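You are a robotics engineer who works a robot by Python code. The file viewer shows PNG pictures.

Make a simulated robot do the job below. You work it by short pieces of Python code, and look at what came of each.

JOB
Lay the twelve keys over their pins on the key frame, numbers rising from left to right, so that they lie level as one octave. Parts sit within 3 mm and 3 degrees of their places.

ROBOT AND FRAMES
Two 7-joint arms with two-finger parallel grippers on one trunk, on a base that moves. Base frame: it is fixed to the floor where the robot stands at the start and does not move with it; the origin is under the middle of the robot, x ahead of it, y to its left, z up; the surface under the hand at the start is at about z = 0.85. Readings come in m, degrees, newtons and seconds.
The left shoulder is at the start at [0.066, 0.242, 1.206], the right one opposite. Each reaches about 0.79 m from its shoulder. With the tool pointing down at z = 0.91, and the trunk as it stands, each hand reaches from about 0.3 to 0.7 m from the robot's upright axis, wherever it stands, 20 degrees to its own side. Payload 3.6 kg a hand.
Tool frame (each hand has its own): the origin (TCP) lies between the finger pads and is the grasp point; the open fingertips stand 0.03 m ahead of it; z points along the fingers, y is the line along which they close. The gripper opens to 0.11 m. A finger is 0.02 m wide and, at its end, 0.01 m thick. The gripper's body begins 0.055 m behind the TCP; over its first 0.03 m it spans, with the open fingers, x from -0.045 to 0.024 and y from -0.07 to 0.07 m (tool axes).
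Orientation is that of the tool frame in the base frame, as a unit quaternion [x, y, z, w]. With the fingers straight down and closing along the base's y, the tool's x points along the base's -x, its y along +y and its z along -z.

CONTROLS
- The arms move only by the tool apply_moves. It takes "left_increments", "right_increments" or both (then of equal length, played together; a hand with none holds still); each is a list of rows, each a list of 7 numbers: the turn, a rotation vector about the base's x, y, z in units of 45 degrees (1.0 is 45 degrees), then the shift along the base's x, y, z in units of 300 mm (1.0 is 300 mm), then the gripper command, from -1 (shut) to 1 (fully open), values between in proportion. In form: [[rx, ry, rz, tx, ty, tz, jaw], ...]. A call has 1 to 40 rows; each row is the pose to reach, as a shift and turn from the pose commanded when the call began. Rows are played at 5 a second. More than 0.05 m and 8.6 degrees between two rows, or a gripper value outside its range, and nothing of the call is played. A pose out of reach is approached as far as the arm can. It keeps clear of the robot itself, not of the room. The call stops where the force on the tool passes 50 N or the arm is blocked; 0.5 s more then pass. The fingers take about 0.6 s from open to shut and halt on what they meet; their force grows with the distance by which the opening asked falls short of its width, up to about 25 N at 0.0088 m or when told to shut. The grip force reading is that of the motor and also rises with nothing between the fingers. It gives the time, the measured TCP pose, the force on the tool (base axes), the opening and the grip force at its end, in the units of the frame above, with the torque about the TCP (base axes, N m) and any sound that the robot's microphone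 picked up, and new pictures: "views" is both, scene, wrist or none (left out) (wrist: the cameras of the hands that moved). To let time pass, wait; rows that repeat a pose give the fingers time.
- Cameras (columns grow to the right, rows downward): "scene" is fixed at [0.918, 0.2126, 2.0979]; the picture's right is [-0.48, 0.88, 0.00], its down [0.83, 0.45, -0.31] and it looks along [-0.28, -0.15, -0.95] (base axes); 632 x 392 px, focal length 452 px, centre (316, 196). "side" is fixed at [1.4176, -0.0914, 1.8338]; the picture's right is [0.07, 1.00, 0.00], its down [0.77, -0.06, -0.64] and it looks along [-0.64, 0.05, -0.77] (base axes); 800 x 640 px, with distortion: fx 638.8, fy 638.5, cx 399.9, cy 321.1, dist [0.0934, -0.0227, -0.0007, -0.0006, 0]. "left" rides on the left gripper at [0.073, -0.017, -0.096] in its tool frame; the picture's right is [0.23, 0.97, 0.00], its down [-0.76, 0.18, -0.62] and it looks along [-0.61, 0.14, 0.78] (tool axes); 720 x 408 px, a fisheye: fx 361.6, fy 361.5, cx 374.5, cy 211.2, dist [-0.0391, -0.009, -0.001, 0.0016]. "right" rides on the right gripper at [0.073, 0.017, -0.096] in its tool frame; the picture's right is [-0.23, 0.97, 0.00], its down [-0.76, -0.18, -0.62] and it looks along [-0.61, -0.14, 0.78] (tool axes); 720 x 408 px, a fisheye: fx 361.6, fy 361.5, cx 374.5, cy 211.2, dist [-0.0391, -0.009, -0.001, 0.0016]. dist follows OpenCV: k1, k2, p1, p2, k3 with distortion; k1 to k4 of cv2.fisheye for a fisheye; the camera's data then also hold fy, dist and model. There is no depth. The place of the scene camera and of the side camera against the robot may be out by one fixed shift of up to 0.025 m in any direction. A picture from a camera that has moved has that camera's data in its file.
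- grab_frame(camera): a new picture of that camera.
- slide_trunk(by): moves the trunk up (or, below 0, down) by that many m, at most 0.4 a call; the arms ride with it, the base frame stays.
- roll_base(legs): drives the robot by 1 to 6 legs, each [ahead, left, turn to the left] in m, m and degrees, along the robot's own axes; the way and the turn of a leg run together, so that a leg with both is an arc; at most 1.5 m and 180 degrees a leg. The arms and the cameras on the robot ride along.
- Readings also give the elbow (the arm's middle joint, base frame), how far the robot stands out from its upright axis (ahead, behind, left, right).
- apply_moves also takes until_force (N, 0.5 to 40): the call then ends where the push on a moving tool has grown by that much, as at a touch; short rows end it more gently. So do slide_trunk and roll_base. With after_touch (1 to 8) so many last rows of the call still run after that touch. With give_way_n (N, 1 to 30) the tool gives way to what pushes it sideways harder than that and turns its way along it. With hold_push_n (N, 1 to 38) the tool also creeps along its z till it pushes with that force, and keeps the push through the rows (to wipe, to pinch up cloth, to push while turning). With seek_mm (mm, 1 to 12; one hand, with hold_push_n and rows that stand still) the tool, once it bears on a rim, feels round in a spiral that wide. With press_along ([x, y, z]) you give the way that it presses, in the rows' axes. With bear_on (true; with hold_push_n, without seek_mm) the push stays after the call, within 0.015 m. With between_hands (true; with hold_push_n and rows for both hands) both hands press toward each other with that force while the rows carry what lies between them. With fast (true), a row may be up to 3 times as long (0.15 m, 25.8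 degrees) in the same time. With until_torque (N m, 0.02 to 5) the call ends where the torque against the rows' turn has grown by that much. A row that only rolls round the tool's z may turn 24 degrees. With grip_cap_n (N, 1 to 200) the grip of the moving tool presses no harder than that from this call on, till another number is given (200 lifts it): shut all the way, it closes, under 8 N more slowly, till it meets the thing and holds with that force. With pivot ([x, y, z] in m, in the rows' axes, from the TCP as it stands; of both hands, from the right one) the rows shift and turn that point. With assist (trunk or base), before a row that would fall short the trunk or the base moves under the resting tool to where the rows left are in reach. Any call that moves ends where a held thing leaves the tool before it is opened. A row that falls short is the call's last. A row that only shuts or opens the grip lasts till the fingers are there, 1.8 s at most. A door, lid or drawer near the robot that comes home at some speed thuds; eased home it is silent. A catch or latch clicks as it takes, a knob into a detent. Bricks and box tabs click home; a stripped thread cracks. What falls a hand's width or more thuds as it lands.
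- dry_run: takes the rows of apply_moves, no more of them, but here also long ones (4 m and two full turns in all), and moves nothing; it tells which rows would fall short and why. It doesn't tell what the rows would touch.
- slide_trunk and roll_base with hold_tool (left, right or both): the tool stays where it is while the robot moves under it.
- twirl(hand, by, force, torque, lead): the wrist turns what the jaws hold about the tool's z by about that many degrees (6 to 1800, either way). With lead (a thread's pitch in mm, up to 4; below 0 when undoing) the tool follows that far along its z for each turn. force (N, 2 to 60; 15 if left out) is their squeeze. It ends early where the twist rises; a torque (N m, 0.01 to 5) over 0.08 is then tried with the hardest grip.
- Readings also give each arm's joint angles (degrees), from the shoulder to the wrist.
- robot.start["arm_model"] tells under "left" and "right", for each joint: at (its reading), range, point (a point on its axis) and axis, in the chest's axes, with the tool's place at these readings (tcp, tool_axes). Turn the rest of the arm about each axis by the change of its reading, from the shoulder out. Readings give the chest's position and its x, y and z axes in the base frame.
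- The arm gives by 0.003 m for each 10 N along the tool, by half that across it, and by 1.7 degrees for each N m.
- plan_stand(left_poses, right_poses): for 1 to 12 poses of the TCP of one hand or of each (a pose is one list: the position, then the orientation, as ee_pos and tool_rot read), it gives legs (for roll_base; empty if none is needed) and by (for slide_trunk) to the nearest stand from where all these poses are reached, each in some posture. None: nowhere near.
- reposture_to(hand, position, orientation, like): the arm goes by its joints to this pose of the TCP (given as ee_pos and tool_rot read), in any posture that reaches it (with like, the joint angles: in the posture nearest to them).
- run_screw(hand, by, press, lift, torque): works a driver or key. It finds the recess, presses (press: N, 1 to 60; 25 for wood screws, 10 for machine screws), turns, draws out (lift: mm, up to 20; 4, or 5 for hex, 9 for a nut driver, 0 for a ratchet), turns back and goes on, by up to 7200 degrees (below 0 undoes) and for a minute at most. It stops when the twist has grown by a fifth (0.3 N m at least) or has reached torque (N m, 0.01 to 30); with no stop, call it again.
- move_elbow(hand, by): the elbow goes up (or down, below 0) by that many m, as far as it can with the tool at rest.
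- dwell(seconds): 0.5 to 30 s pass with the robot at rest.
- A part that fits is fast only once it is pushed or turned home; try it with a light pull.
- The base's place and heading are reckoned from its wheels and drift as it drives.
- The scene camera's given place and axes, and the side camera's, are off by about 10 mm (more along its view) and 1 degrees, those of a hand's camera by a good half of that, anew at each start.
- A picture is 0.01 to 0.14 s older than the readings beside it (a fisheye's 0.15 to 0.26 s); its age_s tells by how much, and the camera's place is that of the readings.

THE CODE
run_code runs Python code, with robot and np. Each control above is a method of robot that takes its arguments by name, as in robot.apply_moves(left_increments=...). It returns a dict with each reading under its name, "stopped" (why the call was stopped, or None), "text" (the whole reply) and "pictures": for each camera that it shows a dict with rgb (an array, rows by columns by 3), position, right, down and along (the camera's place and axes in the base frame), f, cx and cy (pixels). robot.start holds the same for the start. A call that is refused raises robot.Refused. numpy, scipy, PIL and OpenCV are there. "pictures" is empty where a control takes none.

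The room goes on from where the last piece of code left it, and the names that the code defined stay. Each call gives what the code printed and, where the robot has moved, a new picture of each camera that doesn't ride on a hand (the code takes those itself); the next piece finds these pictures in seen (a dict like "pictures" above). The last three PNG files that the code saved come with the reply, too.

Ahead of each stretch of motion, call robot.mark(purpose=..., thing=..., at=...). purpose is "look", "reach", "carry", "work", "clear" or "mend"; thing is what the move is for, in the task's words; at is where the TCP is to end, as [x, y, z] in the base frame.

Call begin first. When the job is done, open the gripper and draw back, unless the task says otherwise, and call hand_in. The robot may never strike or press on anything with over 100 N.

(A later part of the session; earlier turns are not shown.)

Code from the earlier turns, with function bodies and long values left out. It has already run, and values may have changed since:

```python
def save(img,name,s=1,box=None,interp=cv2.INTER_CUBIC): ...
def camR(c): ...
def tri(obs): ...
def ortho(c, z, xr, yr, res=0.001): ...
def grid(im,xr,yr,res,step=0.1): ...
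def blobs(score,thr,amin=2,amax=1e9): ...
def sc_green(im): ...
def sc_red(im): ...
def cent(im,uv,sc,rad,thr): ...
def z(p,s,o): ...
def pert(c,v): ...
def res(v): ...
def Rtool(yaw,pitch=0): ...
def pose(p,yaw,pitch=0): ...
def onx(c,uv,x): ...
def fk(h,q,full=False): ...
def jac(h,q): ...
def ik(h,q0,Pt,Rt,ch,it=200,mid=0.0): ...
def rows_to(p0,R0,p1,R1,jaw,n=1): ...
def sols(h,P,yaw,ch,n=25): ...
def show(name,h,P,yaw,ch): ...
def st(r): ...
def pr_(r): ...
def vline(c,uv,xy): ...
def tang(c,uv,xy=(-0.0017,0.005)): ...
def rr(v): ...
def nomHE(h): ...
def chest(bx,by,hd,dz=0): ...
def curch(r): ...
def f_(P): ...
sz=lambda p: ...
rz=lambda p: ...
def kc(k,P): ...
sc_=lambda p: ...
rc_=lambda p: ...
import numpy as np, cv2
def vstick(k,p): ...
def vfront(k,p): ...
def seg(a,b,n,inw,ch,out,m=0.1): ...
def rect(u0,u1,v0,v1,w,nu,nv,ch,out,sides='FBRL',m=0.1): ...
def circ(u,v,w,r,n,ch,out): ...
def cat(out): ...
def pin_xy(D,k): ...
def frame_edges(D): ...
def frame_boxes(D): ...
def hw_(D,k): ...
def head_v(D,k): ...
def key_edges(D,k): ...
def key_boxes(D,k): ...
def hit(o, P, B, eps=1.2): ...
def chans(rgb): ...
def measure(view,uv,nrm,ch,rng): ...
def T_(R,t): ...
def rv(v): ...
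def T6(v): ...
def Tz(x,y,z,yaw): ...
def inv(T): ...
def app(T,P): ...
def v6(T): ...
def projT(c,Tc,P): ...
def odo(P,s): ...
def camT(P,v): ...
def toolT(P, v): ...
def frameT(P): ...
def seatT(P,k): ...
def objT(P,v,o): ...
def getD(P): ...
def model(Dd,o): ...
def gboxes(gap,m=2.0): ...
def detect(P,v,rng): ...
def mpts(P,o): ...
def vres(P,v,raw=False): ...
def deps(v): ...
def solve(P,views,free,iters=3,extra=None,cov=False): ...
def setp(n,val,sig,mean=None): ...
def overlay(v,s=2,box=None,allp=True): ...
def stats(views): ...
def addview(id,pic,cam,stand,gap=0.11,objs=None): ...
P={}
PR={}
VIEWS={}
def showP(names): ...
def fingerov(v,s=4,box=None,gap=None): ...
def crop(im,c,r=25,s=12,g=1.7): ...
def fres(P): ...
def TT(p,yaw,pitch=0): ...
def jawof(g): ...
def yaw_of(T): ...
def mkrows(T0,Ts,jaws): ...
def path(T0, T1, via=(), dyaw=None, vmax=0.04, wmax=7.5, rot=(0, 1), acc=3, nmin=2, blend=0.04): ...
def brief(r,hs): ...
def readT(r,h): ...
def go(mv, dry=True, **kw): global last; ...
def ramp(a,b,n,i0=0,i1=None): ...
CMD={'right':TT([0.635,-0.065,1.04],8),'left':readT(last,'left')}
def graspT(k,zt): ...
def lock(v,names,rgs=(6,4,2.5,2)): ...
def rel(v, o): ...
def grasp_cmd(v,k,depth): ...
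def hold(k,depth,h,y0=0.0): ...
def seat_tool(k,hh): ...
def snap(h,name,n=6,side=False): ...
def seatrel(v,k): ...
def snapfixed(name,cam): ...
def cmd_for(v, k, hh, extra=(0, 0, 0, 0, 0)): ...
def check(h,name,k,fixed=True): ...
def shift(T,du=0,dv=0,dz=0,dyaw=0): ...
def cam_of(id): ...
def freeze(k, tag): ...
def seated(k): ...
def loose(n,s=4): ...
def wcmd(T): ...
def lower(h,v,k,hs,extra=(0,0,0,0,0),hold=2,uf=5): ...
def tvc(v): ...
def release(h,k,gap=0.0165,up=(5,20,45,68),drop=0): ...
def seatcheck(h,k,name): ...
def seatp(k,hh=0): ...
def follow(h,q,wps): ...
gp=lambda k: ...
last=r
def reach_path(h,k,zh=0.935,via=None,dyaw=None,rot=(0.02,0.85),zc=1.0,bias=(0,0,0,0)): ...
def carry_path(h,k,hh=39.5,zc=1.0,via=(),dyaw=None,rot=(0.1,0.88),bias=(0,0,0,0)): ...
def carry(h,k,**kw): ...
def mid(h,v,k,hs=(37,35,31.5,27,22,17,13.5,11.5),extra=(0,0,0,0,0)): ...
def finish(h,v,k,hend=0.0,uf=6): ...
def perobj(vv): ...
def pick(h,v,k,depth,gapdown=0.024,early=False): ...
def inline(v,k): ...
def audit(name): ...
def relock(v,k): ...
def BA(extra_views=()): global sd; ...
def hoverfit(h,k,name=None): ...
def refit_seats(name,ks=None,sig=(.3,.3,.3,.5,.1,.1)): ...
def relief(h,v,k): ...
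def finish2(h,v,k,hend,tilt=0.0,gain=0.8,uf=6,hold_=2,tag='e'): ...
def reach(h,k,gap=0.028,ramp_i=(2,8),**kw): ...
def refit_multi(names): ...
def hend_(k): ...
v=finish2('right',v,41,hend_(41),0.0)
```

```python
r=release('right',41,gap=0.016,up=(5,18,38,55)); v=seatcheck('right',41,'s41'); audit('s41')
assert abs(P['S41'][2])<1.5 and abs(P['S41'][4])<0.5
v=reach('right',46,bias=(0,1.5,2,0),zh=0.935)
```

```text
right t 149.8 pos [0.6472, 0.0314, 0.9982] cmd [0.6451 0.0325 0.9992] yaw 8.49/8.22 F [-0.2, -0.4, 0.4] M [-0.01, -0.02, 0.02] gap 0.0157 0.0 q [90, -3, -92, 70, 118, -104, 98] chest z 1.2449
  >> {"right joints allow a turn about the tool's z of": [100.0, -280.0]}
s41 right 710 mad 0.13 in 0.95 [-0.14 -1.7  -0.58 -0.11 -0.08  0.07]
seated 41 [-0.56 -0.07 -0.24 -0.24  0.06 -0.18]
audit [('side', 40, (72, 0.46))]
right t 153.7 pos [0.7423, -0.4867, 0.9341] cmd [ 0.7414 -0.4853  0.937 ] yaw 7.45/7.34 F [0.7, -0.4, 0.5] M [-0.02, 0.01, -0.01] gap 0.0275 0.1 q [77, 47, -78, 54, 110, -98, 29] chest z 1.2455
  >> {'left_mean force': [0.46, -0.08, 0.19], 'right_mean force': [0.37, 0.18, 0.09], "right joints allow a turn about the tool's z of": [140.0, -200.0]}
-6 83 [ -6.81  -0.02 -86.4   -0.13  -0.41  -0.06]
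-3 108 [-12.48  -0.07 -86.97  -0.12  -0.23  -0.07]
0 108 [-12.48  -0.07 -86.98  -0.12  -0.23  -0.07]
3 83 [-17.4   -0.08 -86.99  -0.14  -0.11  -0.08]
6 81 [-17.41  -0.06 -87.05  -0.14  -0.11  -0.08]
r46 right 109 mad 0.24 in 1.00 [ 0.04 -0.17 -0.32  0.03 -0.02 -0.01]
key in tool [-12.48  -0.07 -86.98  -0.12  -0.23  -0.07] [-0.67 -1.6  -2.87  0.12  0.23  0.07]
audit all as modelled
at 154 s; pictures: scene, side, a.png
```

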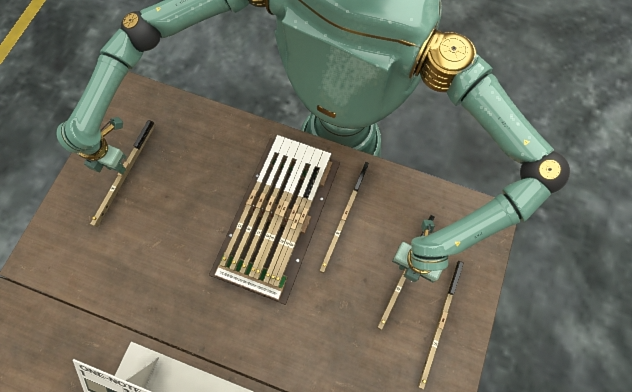

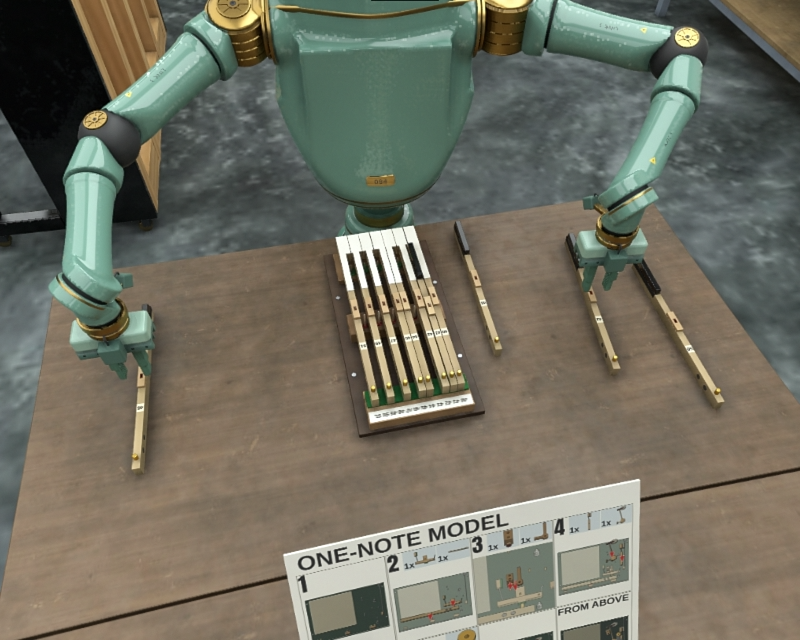

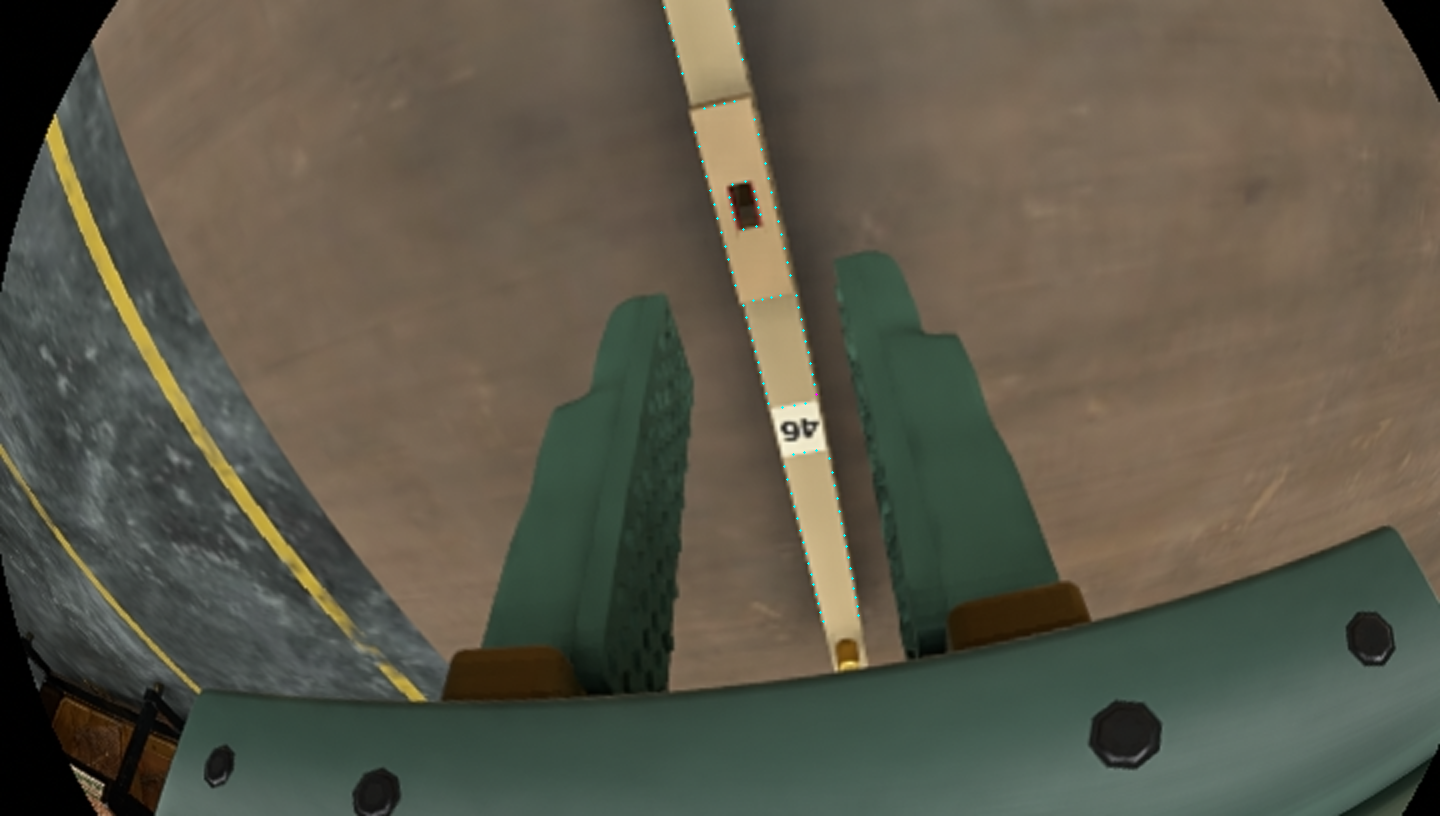

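```python
w=pick('right',v,46,3.7,0.022)
v=carry('right',46,zc=1.014,bias=(0,0.6,2.0,0)); refit_multi(['h46']); print(np.round(seatrel(v,46),2),tvc(v)); audit('h46')
```

```text
right t 155.4 pos [0.7423, -0.4851, 0.9011] cmd [ 0.7424 -0.4852  0.9003] yaw 7.45/7.27 F [-0.1, 0.8, 0.5] M [0.0, -0.03, -0.03] gap 0.0117 25.1 q [73, 45, -78, 50, 108, -92, 26] chest z 1.2455
  >> {"right joints allow a turn about the tool's z of": [150.0, -200.0]}
g46 right 62 mad 0.22 in 0.97 [ 0. -0.  0. -0. -0. -0.]
G [-12.82   0.24 -52.54  -0.12  -0.01  -0.18]
right t 159.7 pos [0.656, -0.0359, 0.9806] cmd [ 0.6555 -0.0366  0.9817] yaw 8.49/8.59 F [-0.9, 0.4, -1.0] M [-0.02, 0.01, 0.0] gap 0.0117 24.5 q [87, 8, -92, 80, 115, -103, 96] chest z 1.2455
  >> {'left_mean force': [0.16, -0.26, -0.33], 'right_mean force': [-0.16, -0.38, -0.92], "right joints allow a turn about the tool's z of": [110.0, -280.0]}
h46 right 622 mad 0.25 in 0.89 [-0.44  1.28 -0.68  0.02 -0.13  0.02]
G [-12.67   0.04 -52.89  -0.08   0.08  -0.13] key vs seat [-0.33  0.15 39.83 -0.11  0.18 -0.06]
tvc [-0.41 -0.14 -1.35 -0.14  0.09 -0.11]
h46 right 574 mad 0.18 in 0.97 [-0.58  1.   -0.52 -0.04 -0.11  0.07]
40 [-0.29 -0.33 -0.55 -0.03 -0.03 -0.26]
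41 [-0.34 -0.03 -0.54 -0.04 -0.21 -0.15]
42 [-0.31 -0.44 -0.5  -0.2  -0.1  -0.06]
44 [ 0.09  0.03 -0.81  0.02 -0.08  0.05]
45 [-0.38  0.21 -0.61 -0.12 -0.07  0.02]
47 [-0.33  0.13 -0.88 -0.3  -0.18  0.17]
49 [-0.13 -0.12 -0.63  0.11 -0.03 -0.14]
51 [ 0.18 -0.3  -0.69 -0.04 -0.03 -0.16]
[-0.31  0.12 39.58 -0.07  0.11 -0.08] [-0.45 -0.22 -1.58 -0.11  0.02 -0.13]
audit [('scene', 46, (101, 0.63))]
at 160 s; pictures: scene, side, a.png
```

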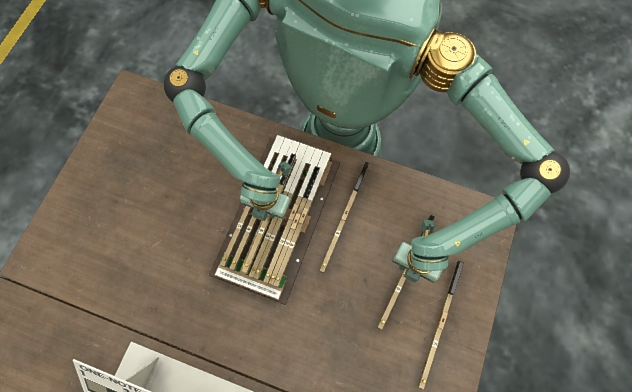

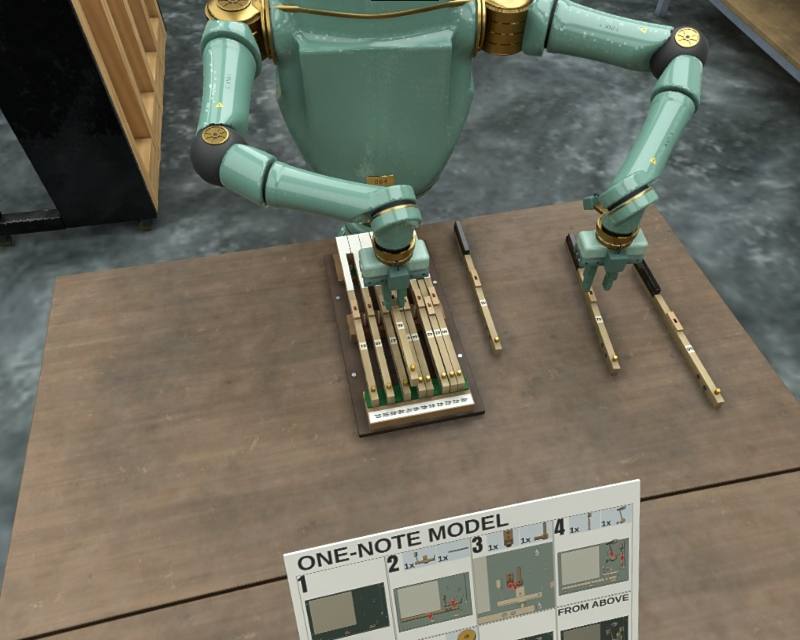

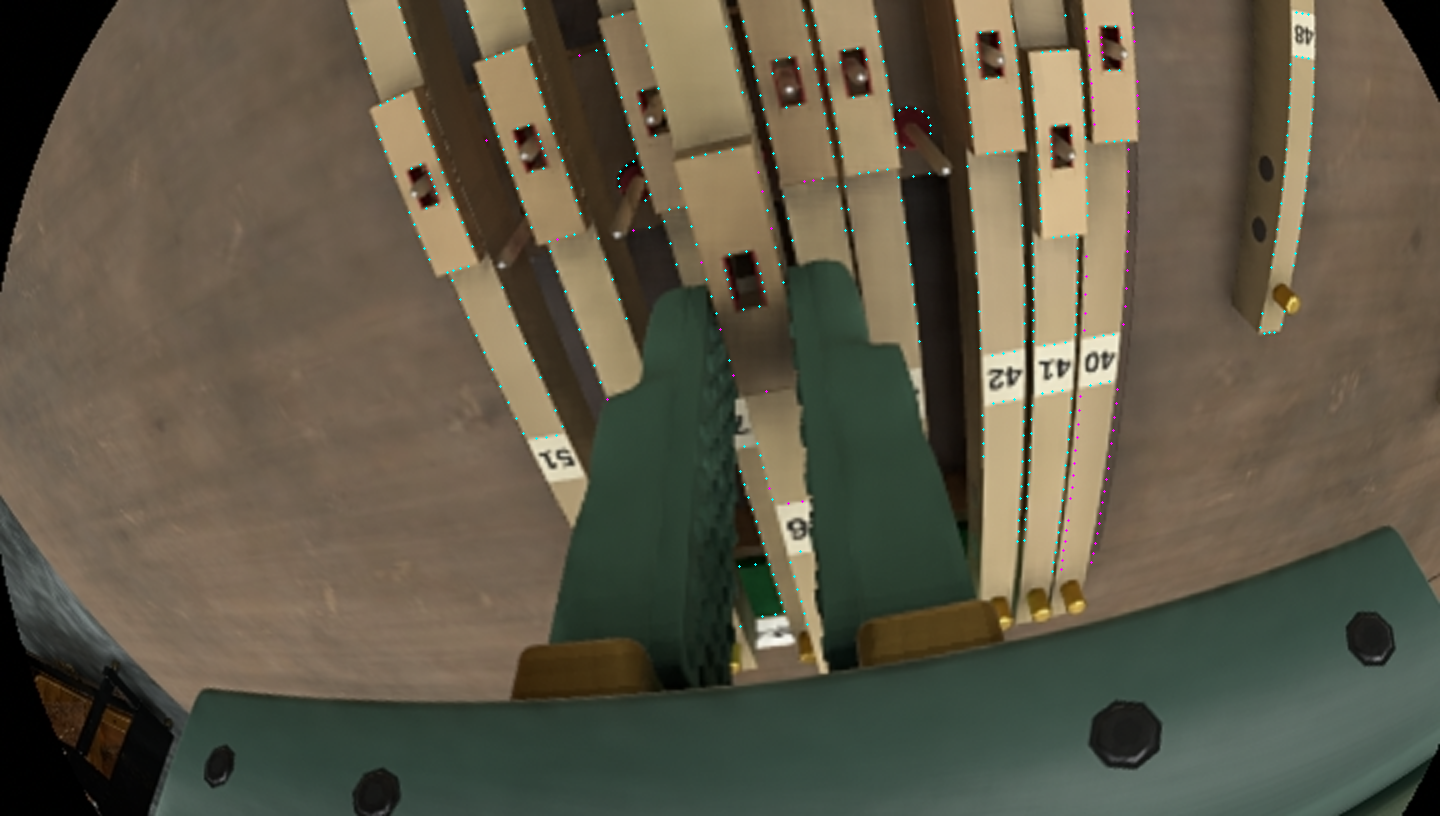

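```python
def inline2(v,k):
    s=seatrel(v,k); return abs(s[0])<0.9 and abs(s[1])<0.7 and abs(s[5])<0.45 and abs(s[4])<0.6 and last['stopped'] is None
v=mid('right',v,46,hs=(37.5,35.5,32.5,30,29),extra=(0.1,0.2,0,0,0))
if inline2(v,46): v=finish2('right',v,46,hend_(46)+0.3,0.0)
```

```text
right t 161.3 pos [0.6556, -0.0369, 0.9688] cmd [ 0.6558 -0.0365  0.9711] yaw 8.49/8.67 F [-2.7, 1.3, 1.0] M [0.01, 0.11, -0.03] gap 0.0117 24.8 q [86, 8, -92, 80, 113, -101, 95] chest z 1.2455
  >> {'left_mean force': [0.26, -0.27, 0.35], 'right_mean force': [-1.78, 0.63, -0.07], "right joints allow a turn about the tool's z of": [110.0, -280.0]}
m46 right 572 mad 0.19 in 0.99 [ 0.55 -0.15  0.83  0.07 -0.09  0.05]
G [-12.47   0.04 -53.15  -0.04  -0.05  -0.1 ] key vs seat [ 0.28 -0.05 28.76  0.27 -0.21 -0.05]
tvc [-0.55 -0.7  -1.53  0.13 -0.07 -0.2 ]
finish du -0.51 dv 0.27 yaw -0.05->-0.02 dist 26.4
right t 164.1 pos [0.6564, -0.0379, 0.942] cmd [ 0.6553 -0.0362  0.9447] yaw 8.38/8.70 F [0.2, -0.4, -0.2] M [-0.03, 0.03, 0.01] gap 0.0117 24.8 q [83, 8, -93, 78, 109, -99, 93] chest z 1.2455
  >> {'left_mean force': [0.04, 0.02, -0.13], 'right_mean force': [-0.74, -0.38, -0.51], "right joints allow a turn about the tool's z of": [110.0, -270.0]}
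e46 right 532 mad 0.20 in 0.98 [ 0.48  0.54 -0.3   0.01  0.02  0.1 ]
G [-12.47   0.11 -53.06   0.04  -0.21   0.04] key vs seat [ 0.22  0.02  2.15  0.18 -0.31  0.12]
tvc [-0.1  -0.96 -1.79  0.09 -0.22 -0.2 ]
at 164 s; pictures: scene, side, a.png
```

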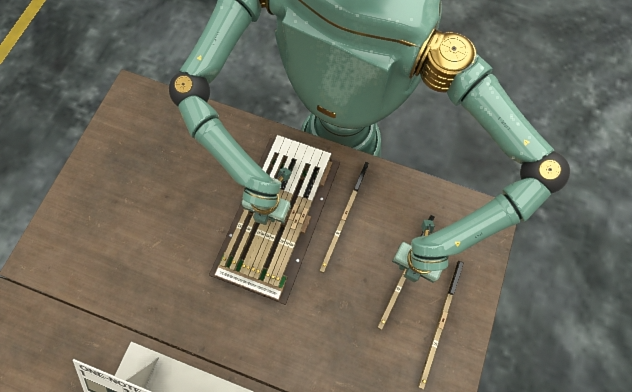

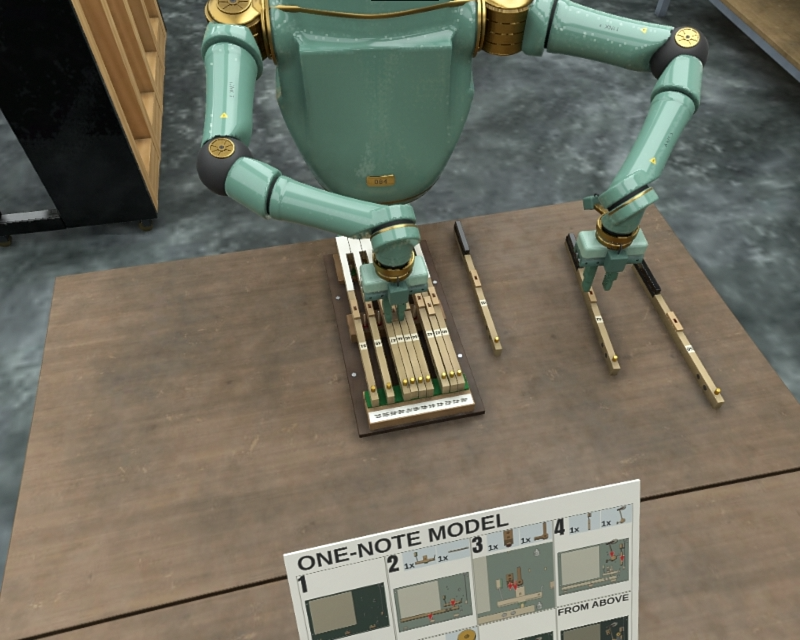

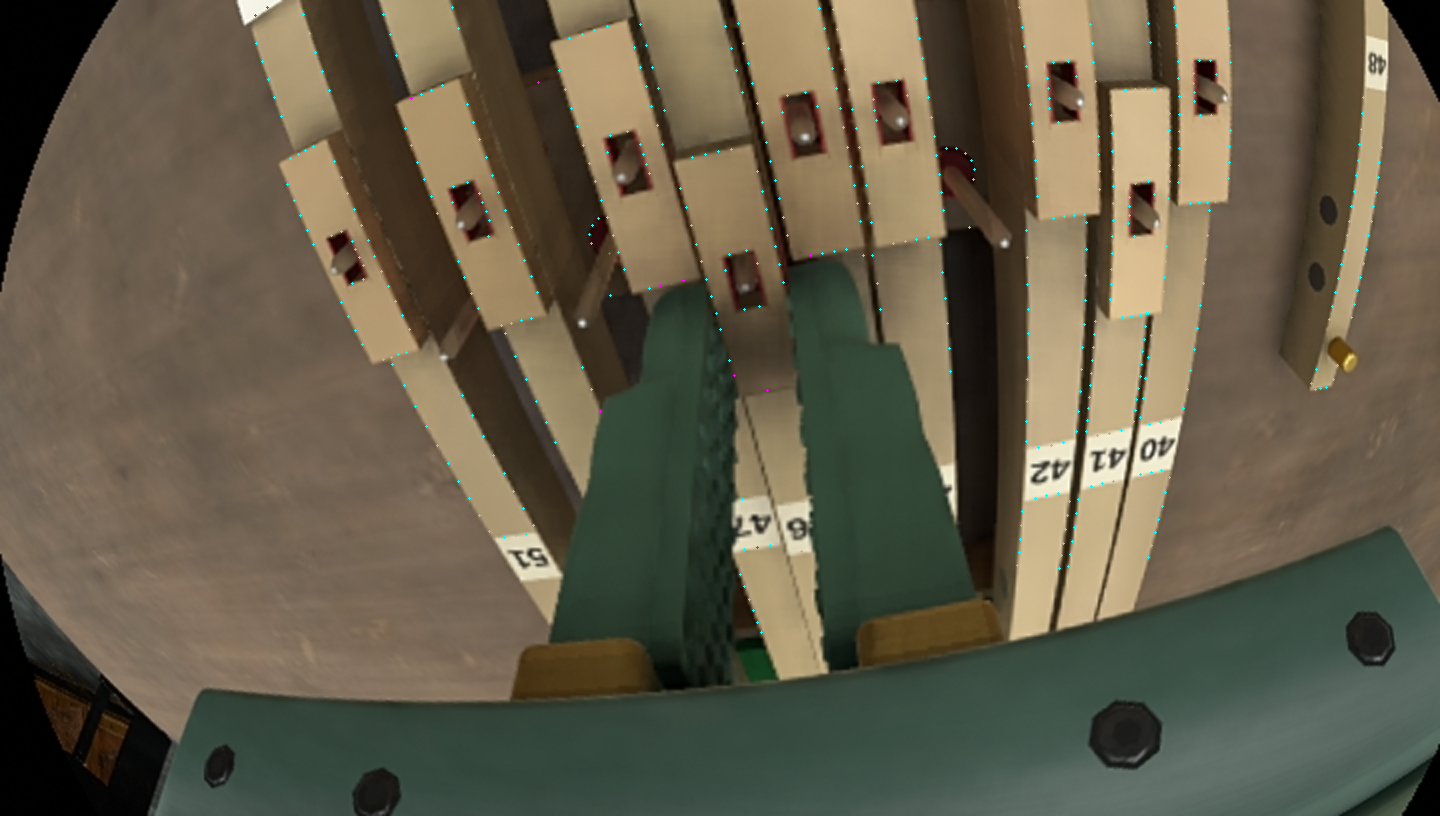

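```python
def withdraw(h,k,pos,yaw=0,gap=0.016):
    c=CMD[h]; T1=TT(pos,yaw); robot.mark(purpose='clear',thing='key %d'%k,at=list(map(float,pos)))
    a=shift(c,dz=5); Ts=[c,a]+path(a,T1,via=[[c[0,3],c[1,3],1.03]],rot=(0.2,1.0),blend=0.04,acc=2)
    js=[jawof(gap)]*5+ramp(jawof(gap),1,len(Ts)-5,0,max(1,len(Ts)-8))
    r=go({h:(Ts,js)}); seated(k); return r
r=withdraw('right',46,[0.56,-0.36,1.09])
v=hoverfit('left',43)
vs=[VIEWS['r43side'],VIEWS['r43scene']]; solve(P,vs,['S46'],3); print('S46',np.round(P['S46'],2))
save(vs[0]['pic']['rgb'],'b.png',6,(310,210,510,440),cv2.INTER_LANCZOS4)
```

```text
right t 167.6 pos [0.5604, -0.3603, 1.0884] cmd [ 0.56 -0.36  1.09] yaw 0.23/0.00 F [0.0, 0.3, -0.8] M [0.0, 0.01, -0.02] gap 0.1099 0.1 q [102, 71, -90, 123, 133, -114, 90] chest z 1.2451
  >> {"right joints allow a turn about the tool's z of": [90.0, -290.0]}
-6 203 [-11.11   0.91 -88.11  -0.03  -0.01  -0.33]
-3 201 [-11.15   0.91 -88.11  -0.03  -0.02  -0.33]
0 201 [-11.16   0.91 -88.11  -0.03  -0.02  -0.33]
3 178 [-11.63   0.92 -88.11  -0.04  -0.01  -0.35]
6 163 [-14.06   0.92 -88.19  -0.11   0.01  -0.37]
r43 left 206 mad 0.13 in 0.99 [ 0.62 -1.32 -0.26 -0.05  0.13 -0.14]
key in tool [-11.15   0.91 -88.11  -0.03  -0.02  -0.33] [-2.32 -0.89  0.32  0.03  0.02  0.33]
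audit all as modelled
S46 [-0.1  -0.   -0.62 -0.04  0.07 -0.03]
at 168 s; pictures: scene, side, a.png, b.png
```

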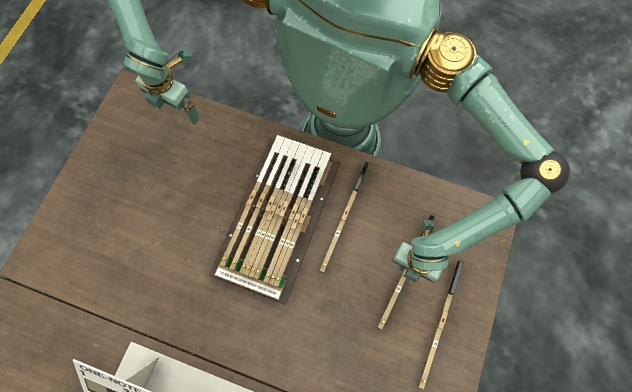

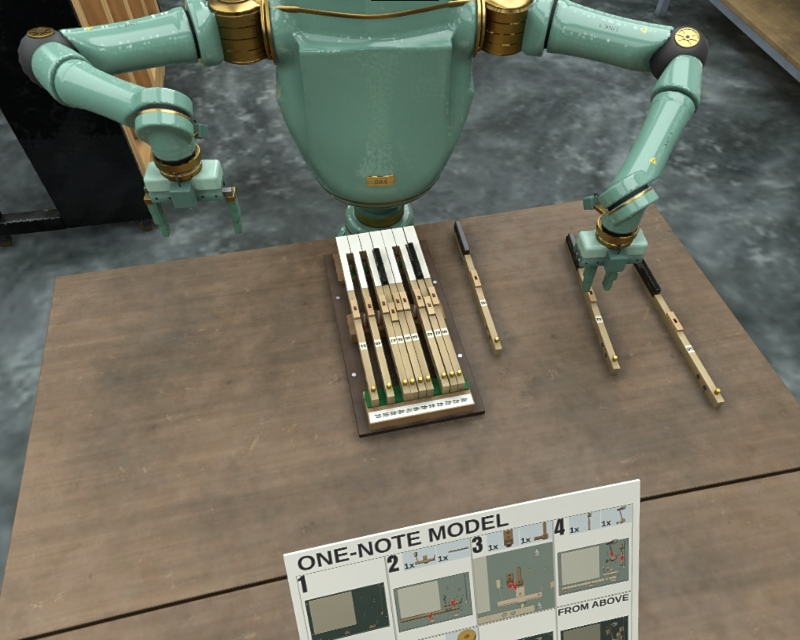

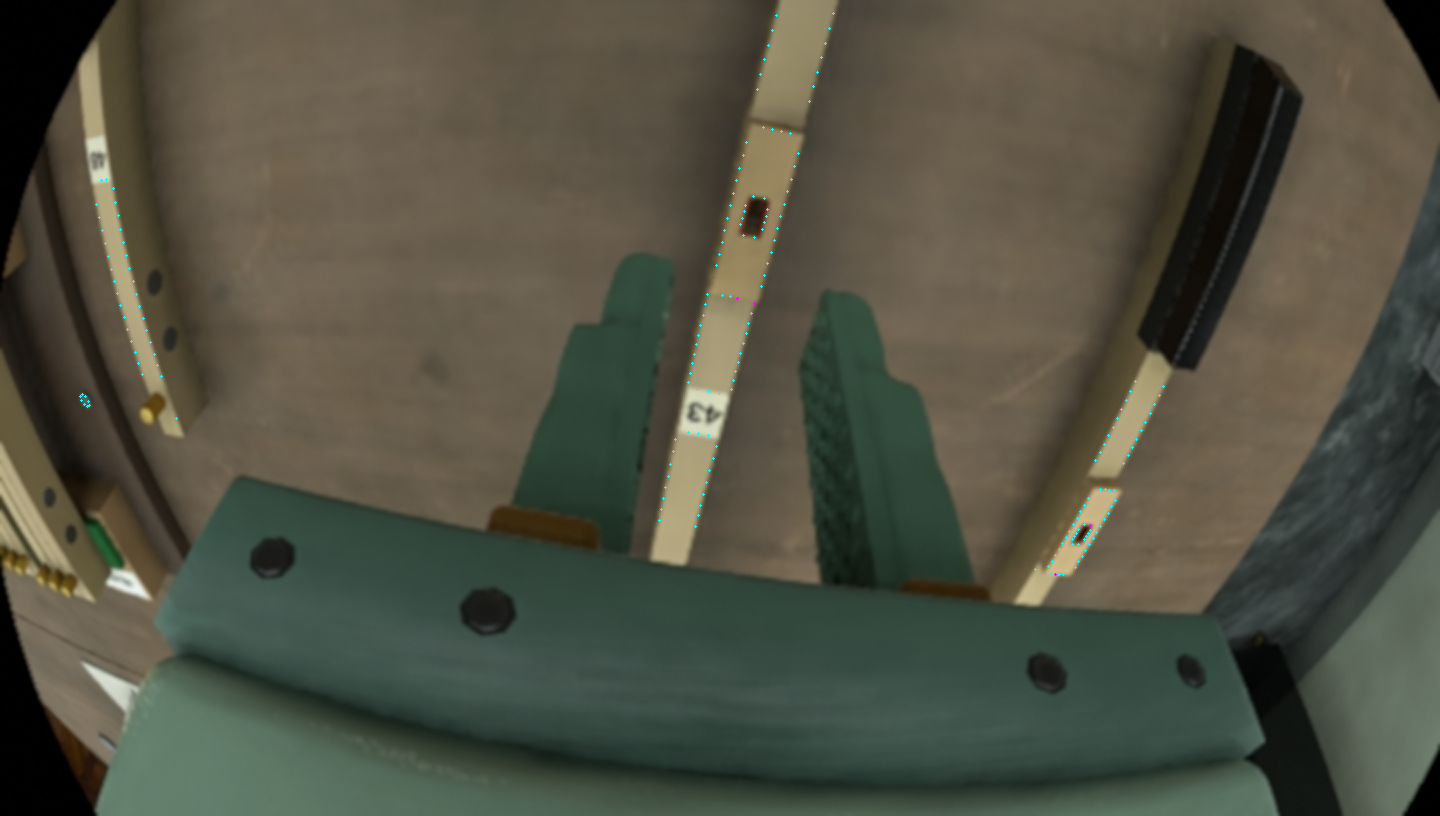

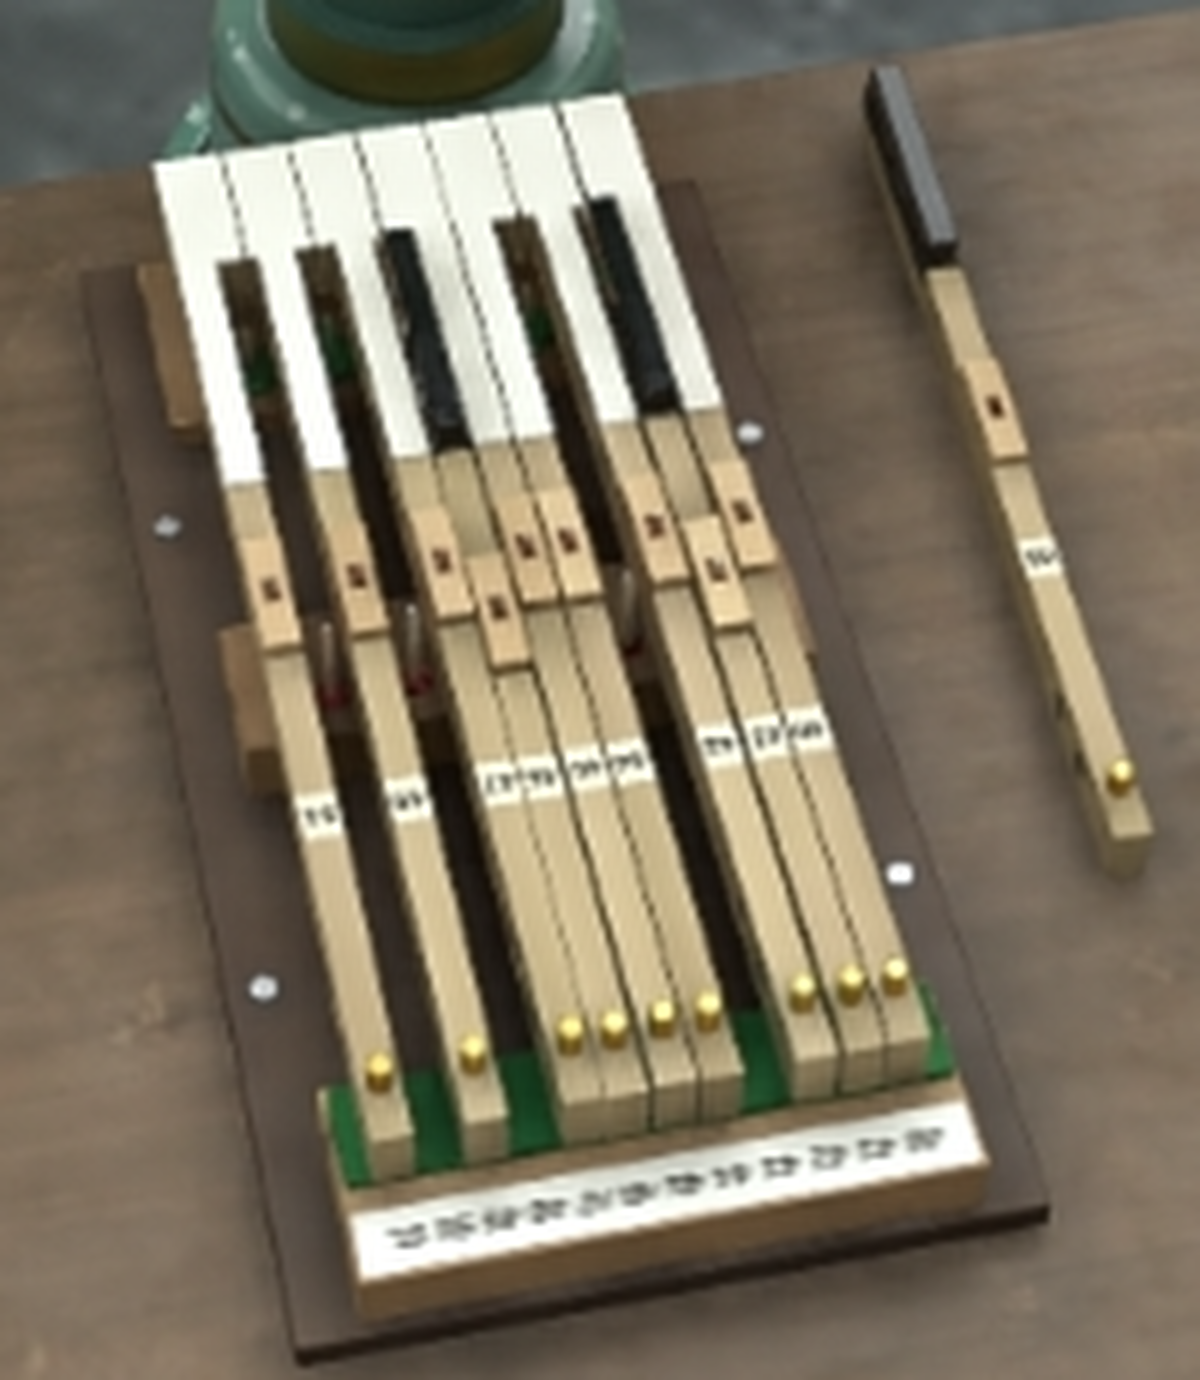

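```python
robot.mark(purpose='reach',thing='key 43',at=list(map(float,wcmd(graspT(43,0.899))[:3,3])))
w=pick('left',v,43,2.8,0.022)
v=carry('left',43,zc=1.014,bias=(0.3,0.7,1.3,0)); refit_multi(['h43']); print(np.round(seatrel(v,43),2),tvc(v)); audit('h43')
```

```text
left t 169.7 pos [0.6034, 0.3545, 0.8968] cmd [0.6044 0.356  0.8981] yaw 0.46/0.32 F [-0.2, -0.3, -0.3] M [0.0, -0.01, -0.02] gap 0.0117 25.4 q [88, 66, -110, 98, 104, -76, 55] chest z 1.2451
  >> {"left joints allow a turn about the tool's z of": [230.0, -120.0]}
g43 left 100 mad 0.08 in 0.98 [ 0.34 -0.22 -0.11 -0.05  0.02 -0.06]
G [-14.22  -0.15 -49.52  -0.08  -0.61   0.1 ]
left t 173.4 pos [0.6498, 0.0029, 0.9793] cmd [0.6516 0.0051 0.9778] yaw 8.26/8.31 F [0.0, -0.6, -1.0] M [-0.03, 0.02, -0.03] gap 0.0117 25.3 q [99, 16, -108, 88, 120, -87, 105] chest z 1.2454
  >> {'left_mean force': [0.1, 0.19, -0.99], 'right_mean force': [-0.13, 0.12, 0.28], "left joints allow a turn about the tool's z of": [290.0, -90.0]}
h43 left 695 mad 0.18 in 0.97 [ 1.13 -1.44  0.74  0.1   0.14  0.07]
G [-14.39  -0.01 -49.62  -0.02  -0.28   0.03] key vs seat [-2.   -1.13 40.99 -0.    0.43 -0.13]
tvc [-2.05 -1.93  0.25 -0.06  0.1  -0.06]
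h43 left 698 mad 0.14 in 0.97 [ 1.07 -1.26  0.59  0.09  0.13  0.02]
40 [-0.32 -0.32 -0.43  0.16  0.02 -0.22]
41 [-0.4  -0.05 -0.42  0.1   0.02 -0.09]
42 [-0.08 -0.28 -0.64  0.22 -0.18 -0.07]
44 [ 0.01 -0.12 -0.5  -0.04  0.06  0.06]
45 [-0.26  0.12 -0.36 -0.25 -0.05 -0.03]
46 [ 0.29 -0.25 -0.31 -0.01 -0.23  0.19]
47 [-0.25  0.19 -0.22 -0.15 -0.11  0.05]
49 [ 0.06 -0.21 -0.2  -0.06 -0.04 -0.13]
51 [ 0.4  -0.29 -0.32 -0.02 -0.07 -0.15]
[-1.89 -1.22 41.23 -0.03  0.41 -0.1 ] [-1.96 -1.98  0.49 -0.09  0.08 -0.03]
audit [('scene', 43, (75, 0.31))]
at 173 s; pictures: scene, side, a.png
```

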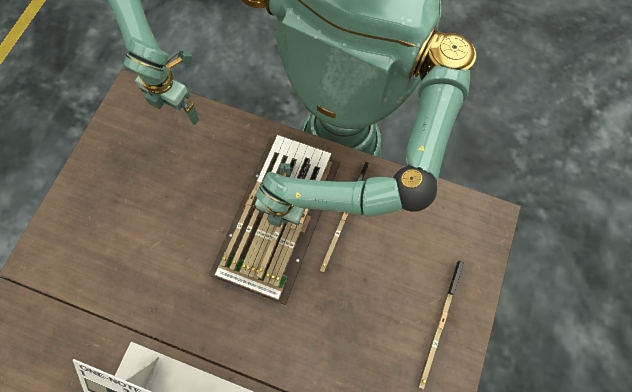

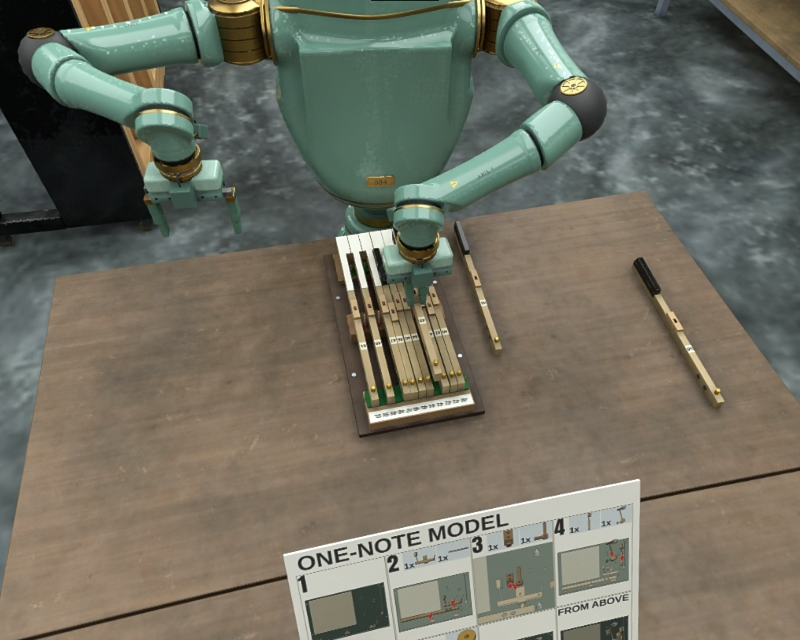

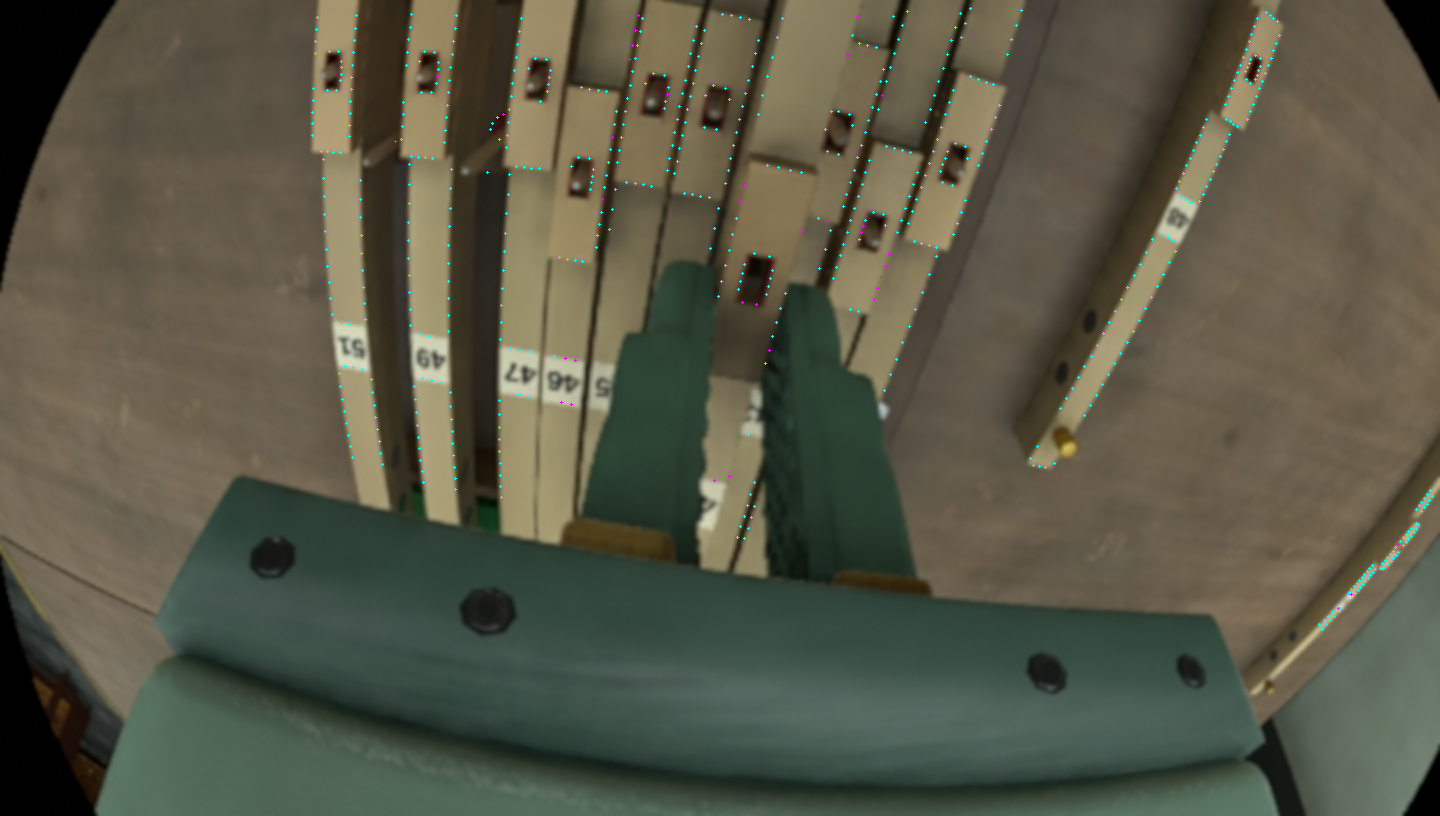

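```python
def tight(k):  # the key does not slip in the grip: keep its pose near what the clean pictures gave
    g=(P['G%dg'%k]+P['G%dh'%k])/2; PR['G%d'%k]=(g,np.array([.3,.15,.4,.15,.25,.12]))
tight(43)
v=mid('left',v,43,hs=(38.5,36,33,30.5,29.5),extra=(-0.7,-0.5,0,0.1,0))
if inline2(v,43): v=finish2('left',v,43,hend_(43)+0.3,-0.3)
```

```text
left t 175.0 pos [0.6517, 0.0044, 0.9664] cmd [0.6524 0.006  0.9661] yaw 8.26/8.42 F [1.1, -0.4, -1.4] M [-0.04, 0.02, 0.01] gap 0.0117 25.1 q [98, 15, -109, 88, 118, -86, 104] chest z 1.2454
  >> {'left_mean force': [-0.32, -0.46, -0.49], 'right_mean force': [0.07, -0.07, 0.27], "left joints allow a turn about the tool's z of": [290.0, -90.0]}
m43 left 687 mad 0.15 in 0.98 [-0.29 -0.8  -0.24  0.07  0.11 -0.07]
G [-14.34  -0.06 -49.67  -0.06  -0.3    0.01] key vs seat [ 0.29  0.26 28.43  0.03 -0.08 -0.12]
tvc [-1.15 -1.27 -0.48 -0.02 -0.08 -0.13]
finish du -0.00 dv -0.00 yaw -0.12->-0.02 dist 22.6
left t 177.6 pos [0.6504, 0.0054, 0.9436] cmd [0.6521 0.0058 0.9436] yaw 8.60/8.52 F [-0.1, 0.3, -0.9] M [-0.01, 0.02, 0.01] gap 0.0117 24.6 q [95, 15, -109, 86, 115, -84, 104] chest z 1.2454
  >> {'left_mean force': [-0.47, -0.36, -0.33], 'right_mean force': [-0.28, 0.0, -0.32], "left joints allow a turn about the tool's z of": [290.0, -90.0]}
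e43 left 662 mad 0.16 in 0.98 [ 0.02 -0.17  0.35  0.03  0.08 -0.19]
G [-14.36  -0.12 -49.41  -0.05  -0.41  -0.15] key vs seat [ 0.29  0.09  6.84  0.1  -0.11  0.23]
tvc [-0.72 -1.18  0.21  0.05  0.22  0.28]
at 178 s; pictures: scene, side, a.png
```

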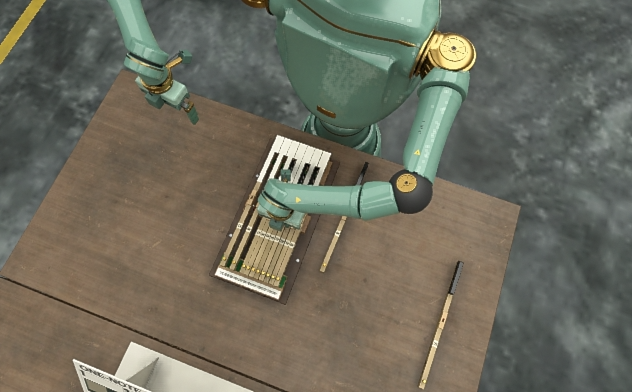

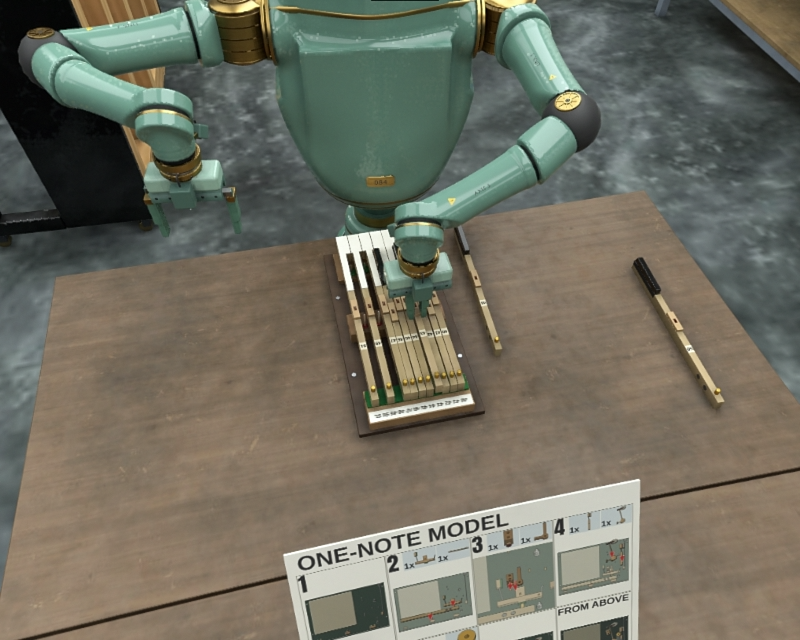

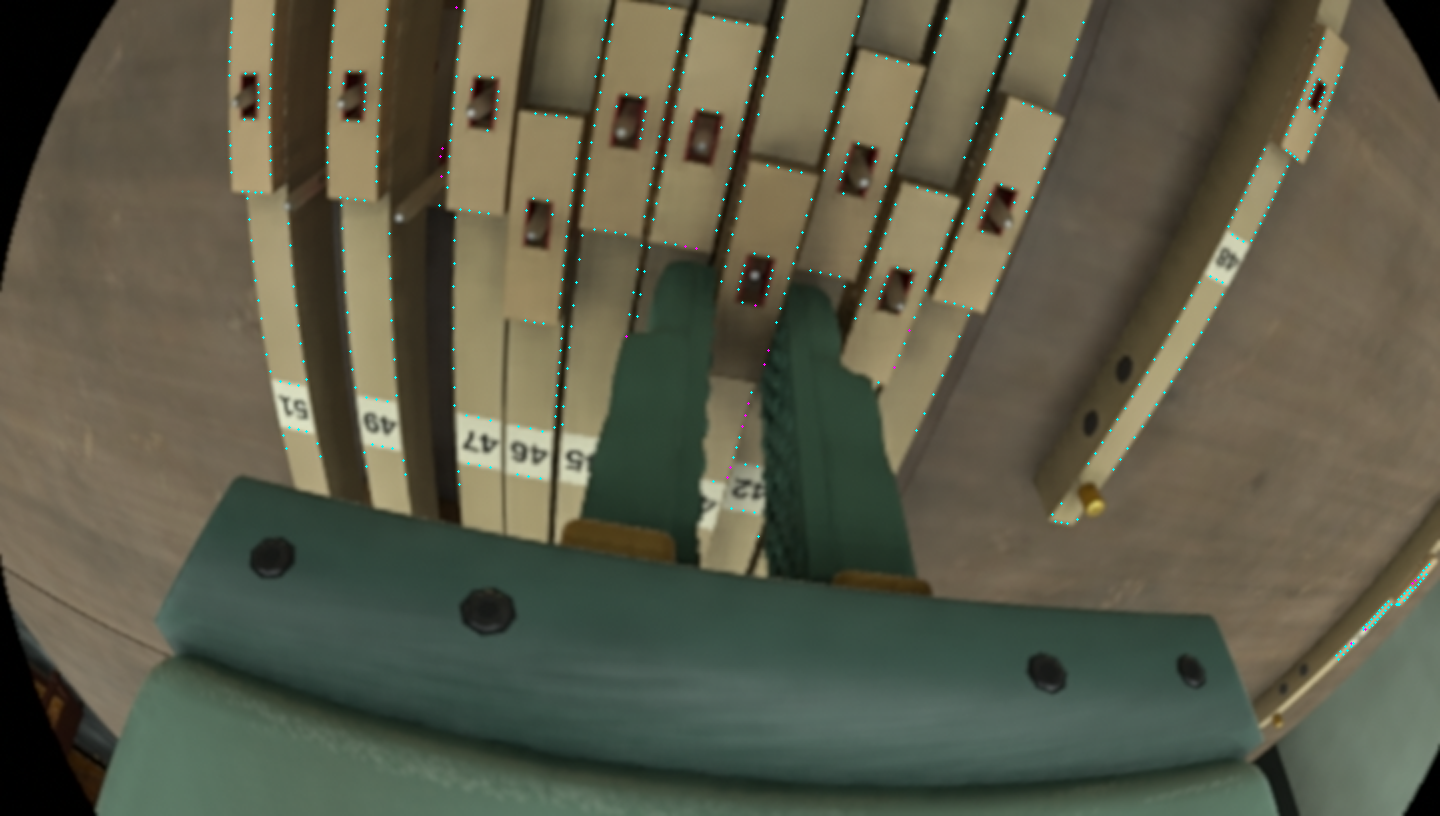

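```python
def release2(h,k,down,gap=0.016,up=(5,18,38,55)):
    c=shift(CMD[h],dz=-down); robot.mark(purpose='clear',thing='key %d'%k,at=list(map(float,shift(c,dz=up[-1])[:3,3])))
    r=go({h:([c,c]+[shift(c,dz=u) for u in up],[-1]+[jawof(gap)]*(len(up)+1))}); seated(k); return r
r=release2('left',43,1.5); v=seatcheck('left',43,'s43'); audit('s43'); save(overlay(v),'b.png')
assert abs(P['S43'][2])<1.5 and abs(P['S43'][4])<0.5
v=reach('left',48,bias=(0.5,0.8,0.5,-0.2),zh=0.935)
```

```text
left t 179.4 pos [0.6518, 0.0055, 0.9969] cmd [0.6521 0.0058 0.9971] yaw 8.60/8.52 F [-0.3, -0.6, 0.1] M [-0.02, 0.01, 0.0] gap 0.0158 0.1 q [101, 16, -108, 89, 122, -88, 106] chest z 1.2454
  >> {"left joints allow a turn about the tool's z of": [310.0, -90.0]}
s43 left 731 mad 0.16 in 0.97 [-0.5  -4.7   4.41  0.01 -0.12 -0.05]
seated 43 [ 0.14 -0.42 -0.59 -0.62 -0.35 -0.2 ]
audit all as modelled
left t 181.7 pos [0.5459, 0.135, 0.9337] cmd [0.5464 0.1376 0.9355] yaw 5.85/5.70 F [-0.1, 0.4, -0.4] M [-0.04, 0.06, -0.03] gap 0.0282 0.1 q [97, 43, -115, 122, 101, -81, 109] chest z 1.2454
  >> {'left_mean force': [-0.02, -0.37, -0.23], 'right_mean force': [-0.14, 0.24, 0.03], "left joints allow a turn about the tool's z of": [280.0, -60.0]}
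-6 238 [-12.62   1.28 -87.16  -0.02   0.02   0.  ]
-3 249 [-12.81   1.28 -87.15  -0.02   0.01  -0.  ]
0 249 [-12.82   1.28 -87.15  -0.02   0.01  -0.  ]
3 188 [-16.54   1.26 -86.96  -0.03   0.08   0.01]
6 177 [-19.97   1.24 -86.84  -0.04   0.11   0.01]
r48 left 265 mad 0.24 in 0.95 [ 0.72 -1.95 -0.25 -0.21 -0.1  -0.13]
key in tool [-12.82   1.28 -87.15  -0.02   0.01   0.  ] [-1.2  -2.11 -1.14  0.02 -0.01  0.2 ]
audit all as modelled
at 182 s; pictures: scene, side, b.png, a.png
```

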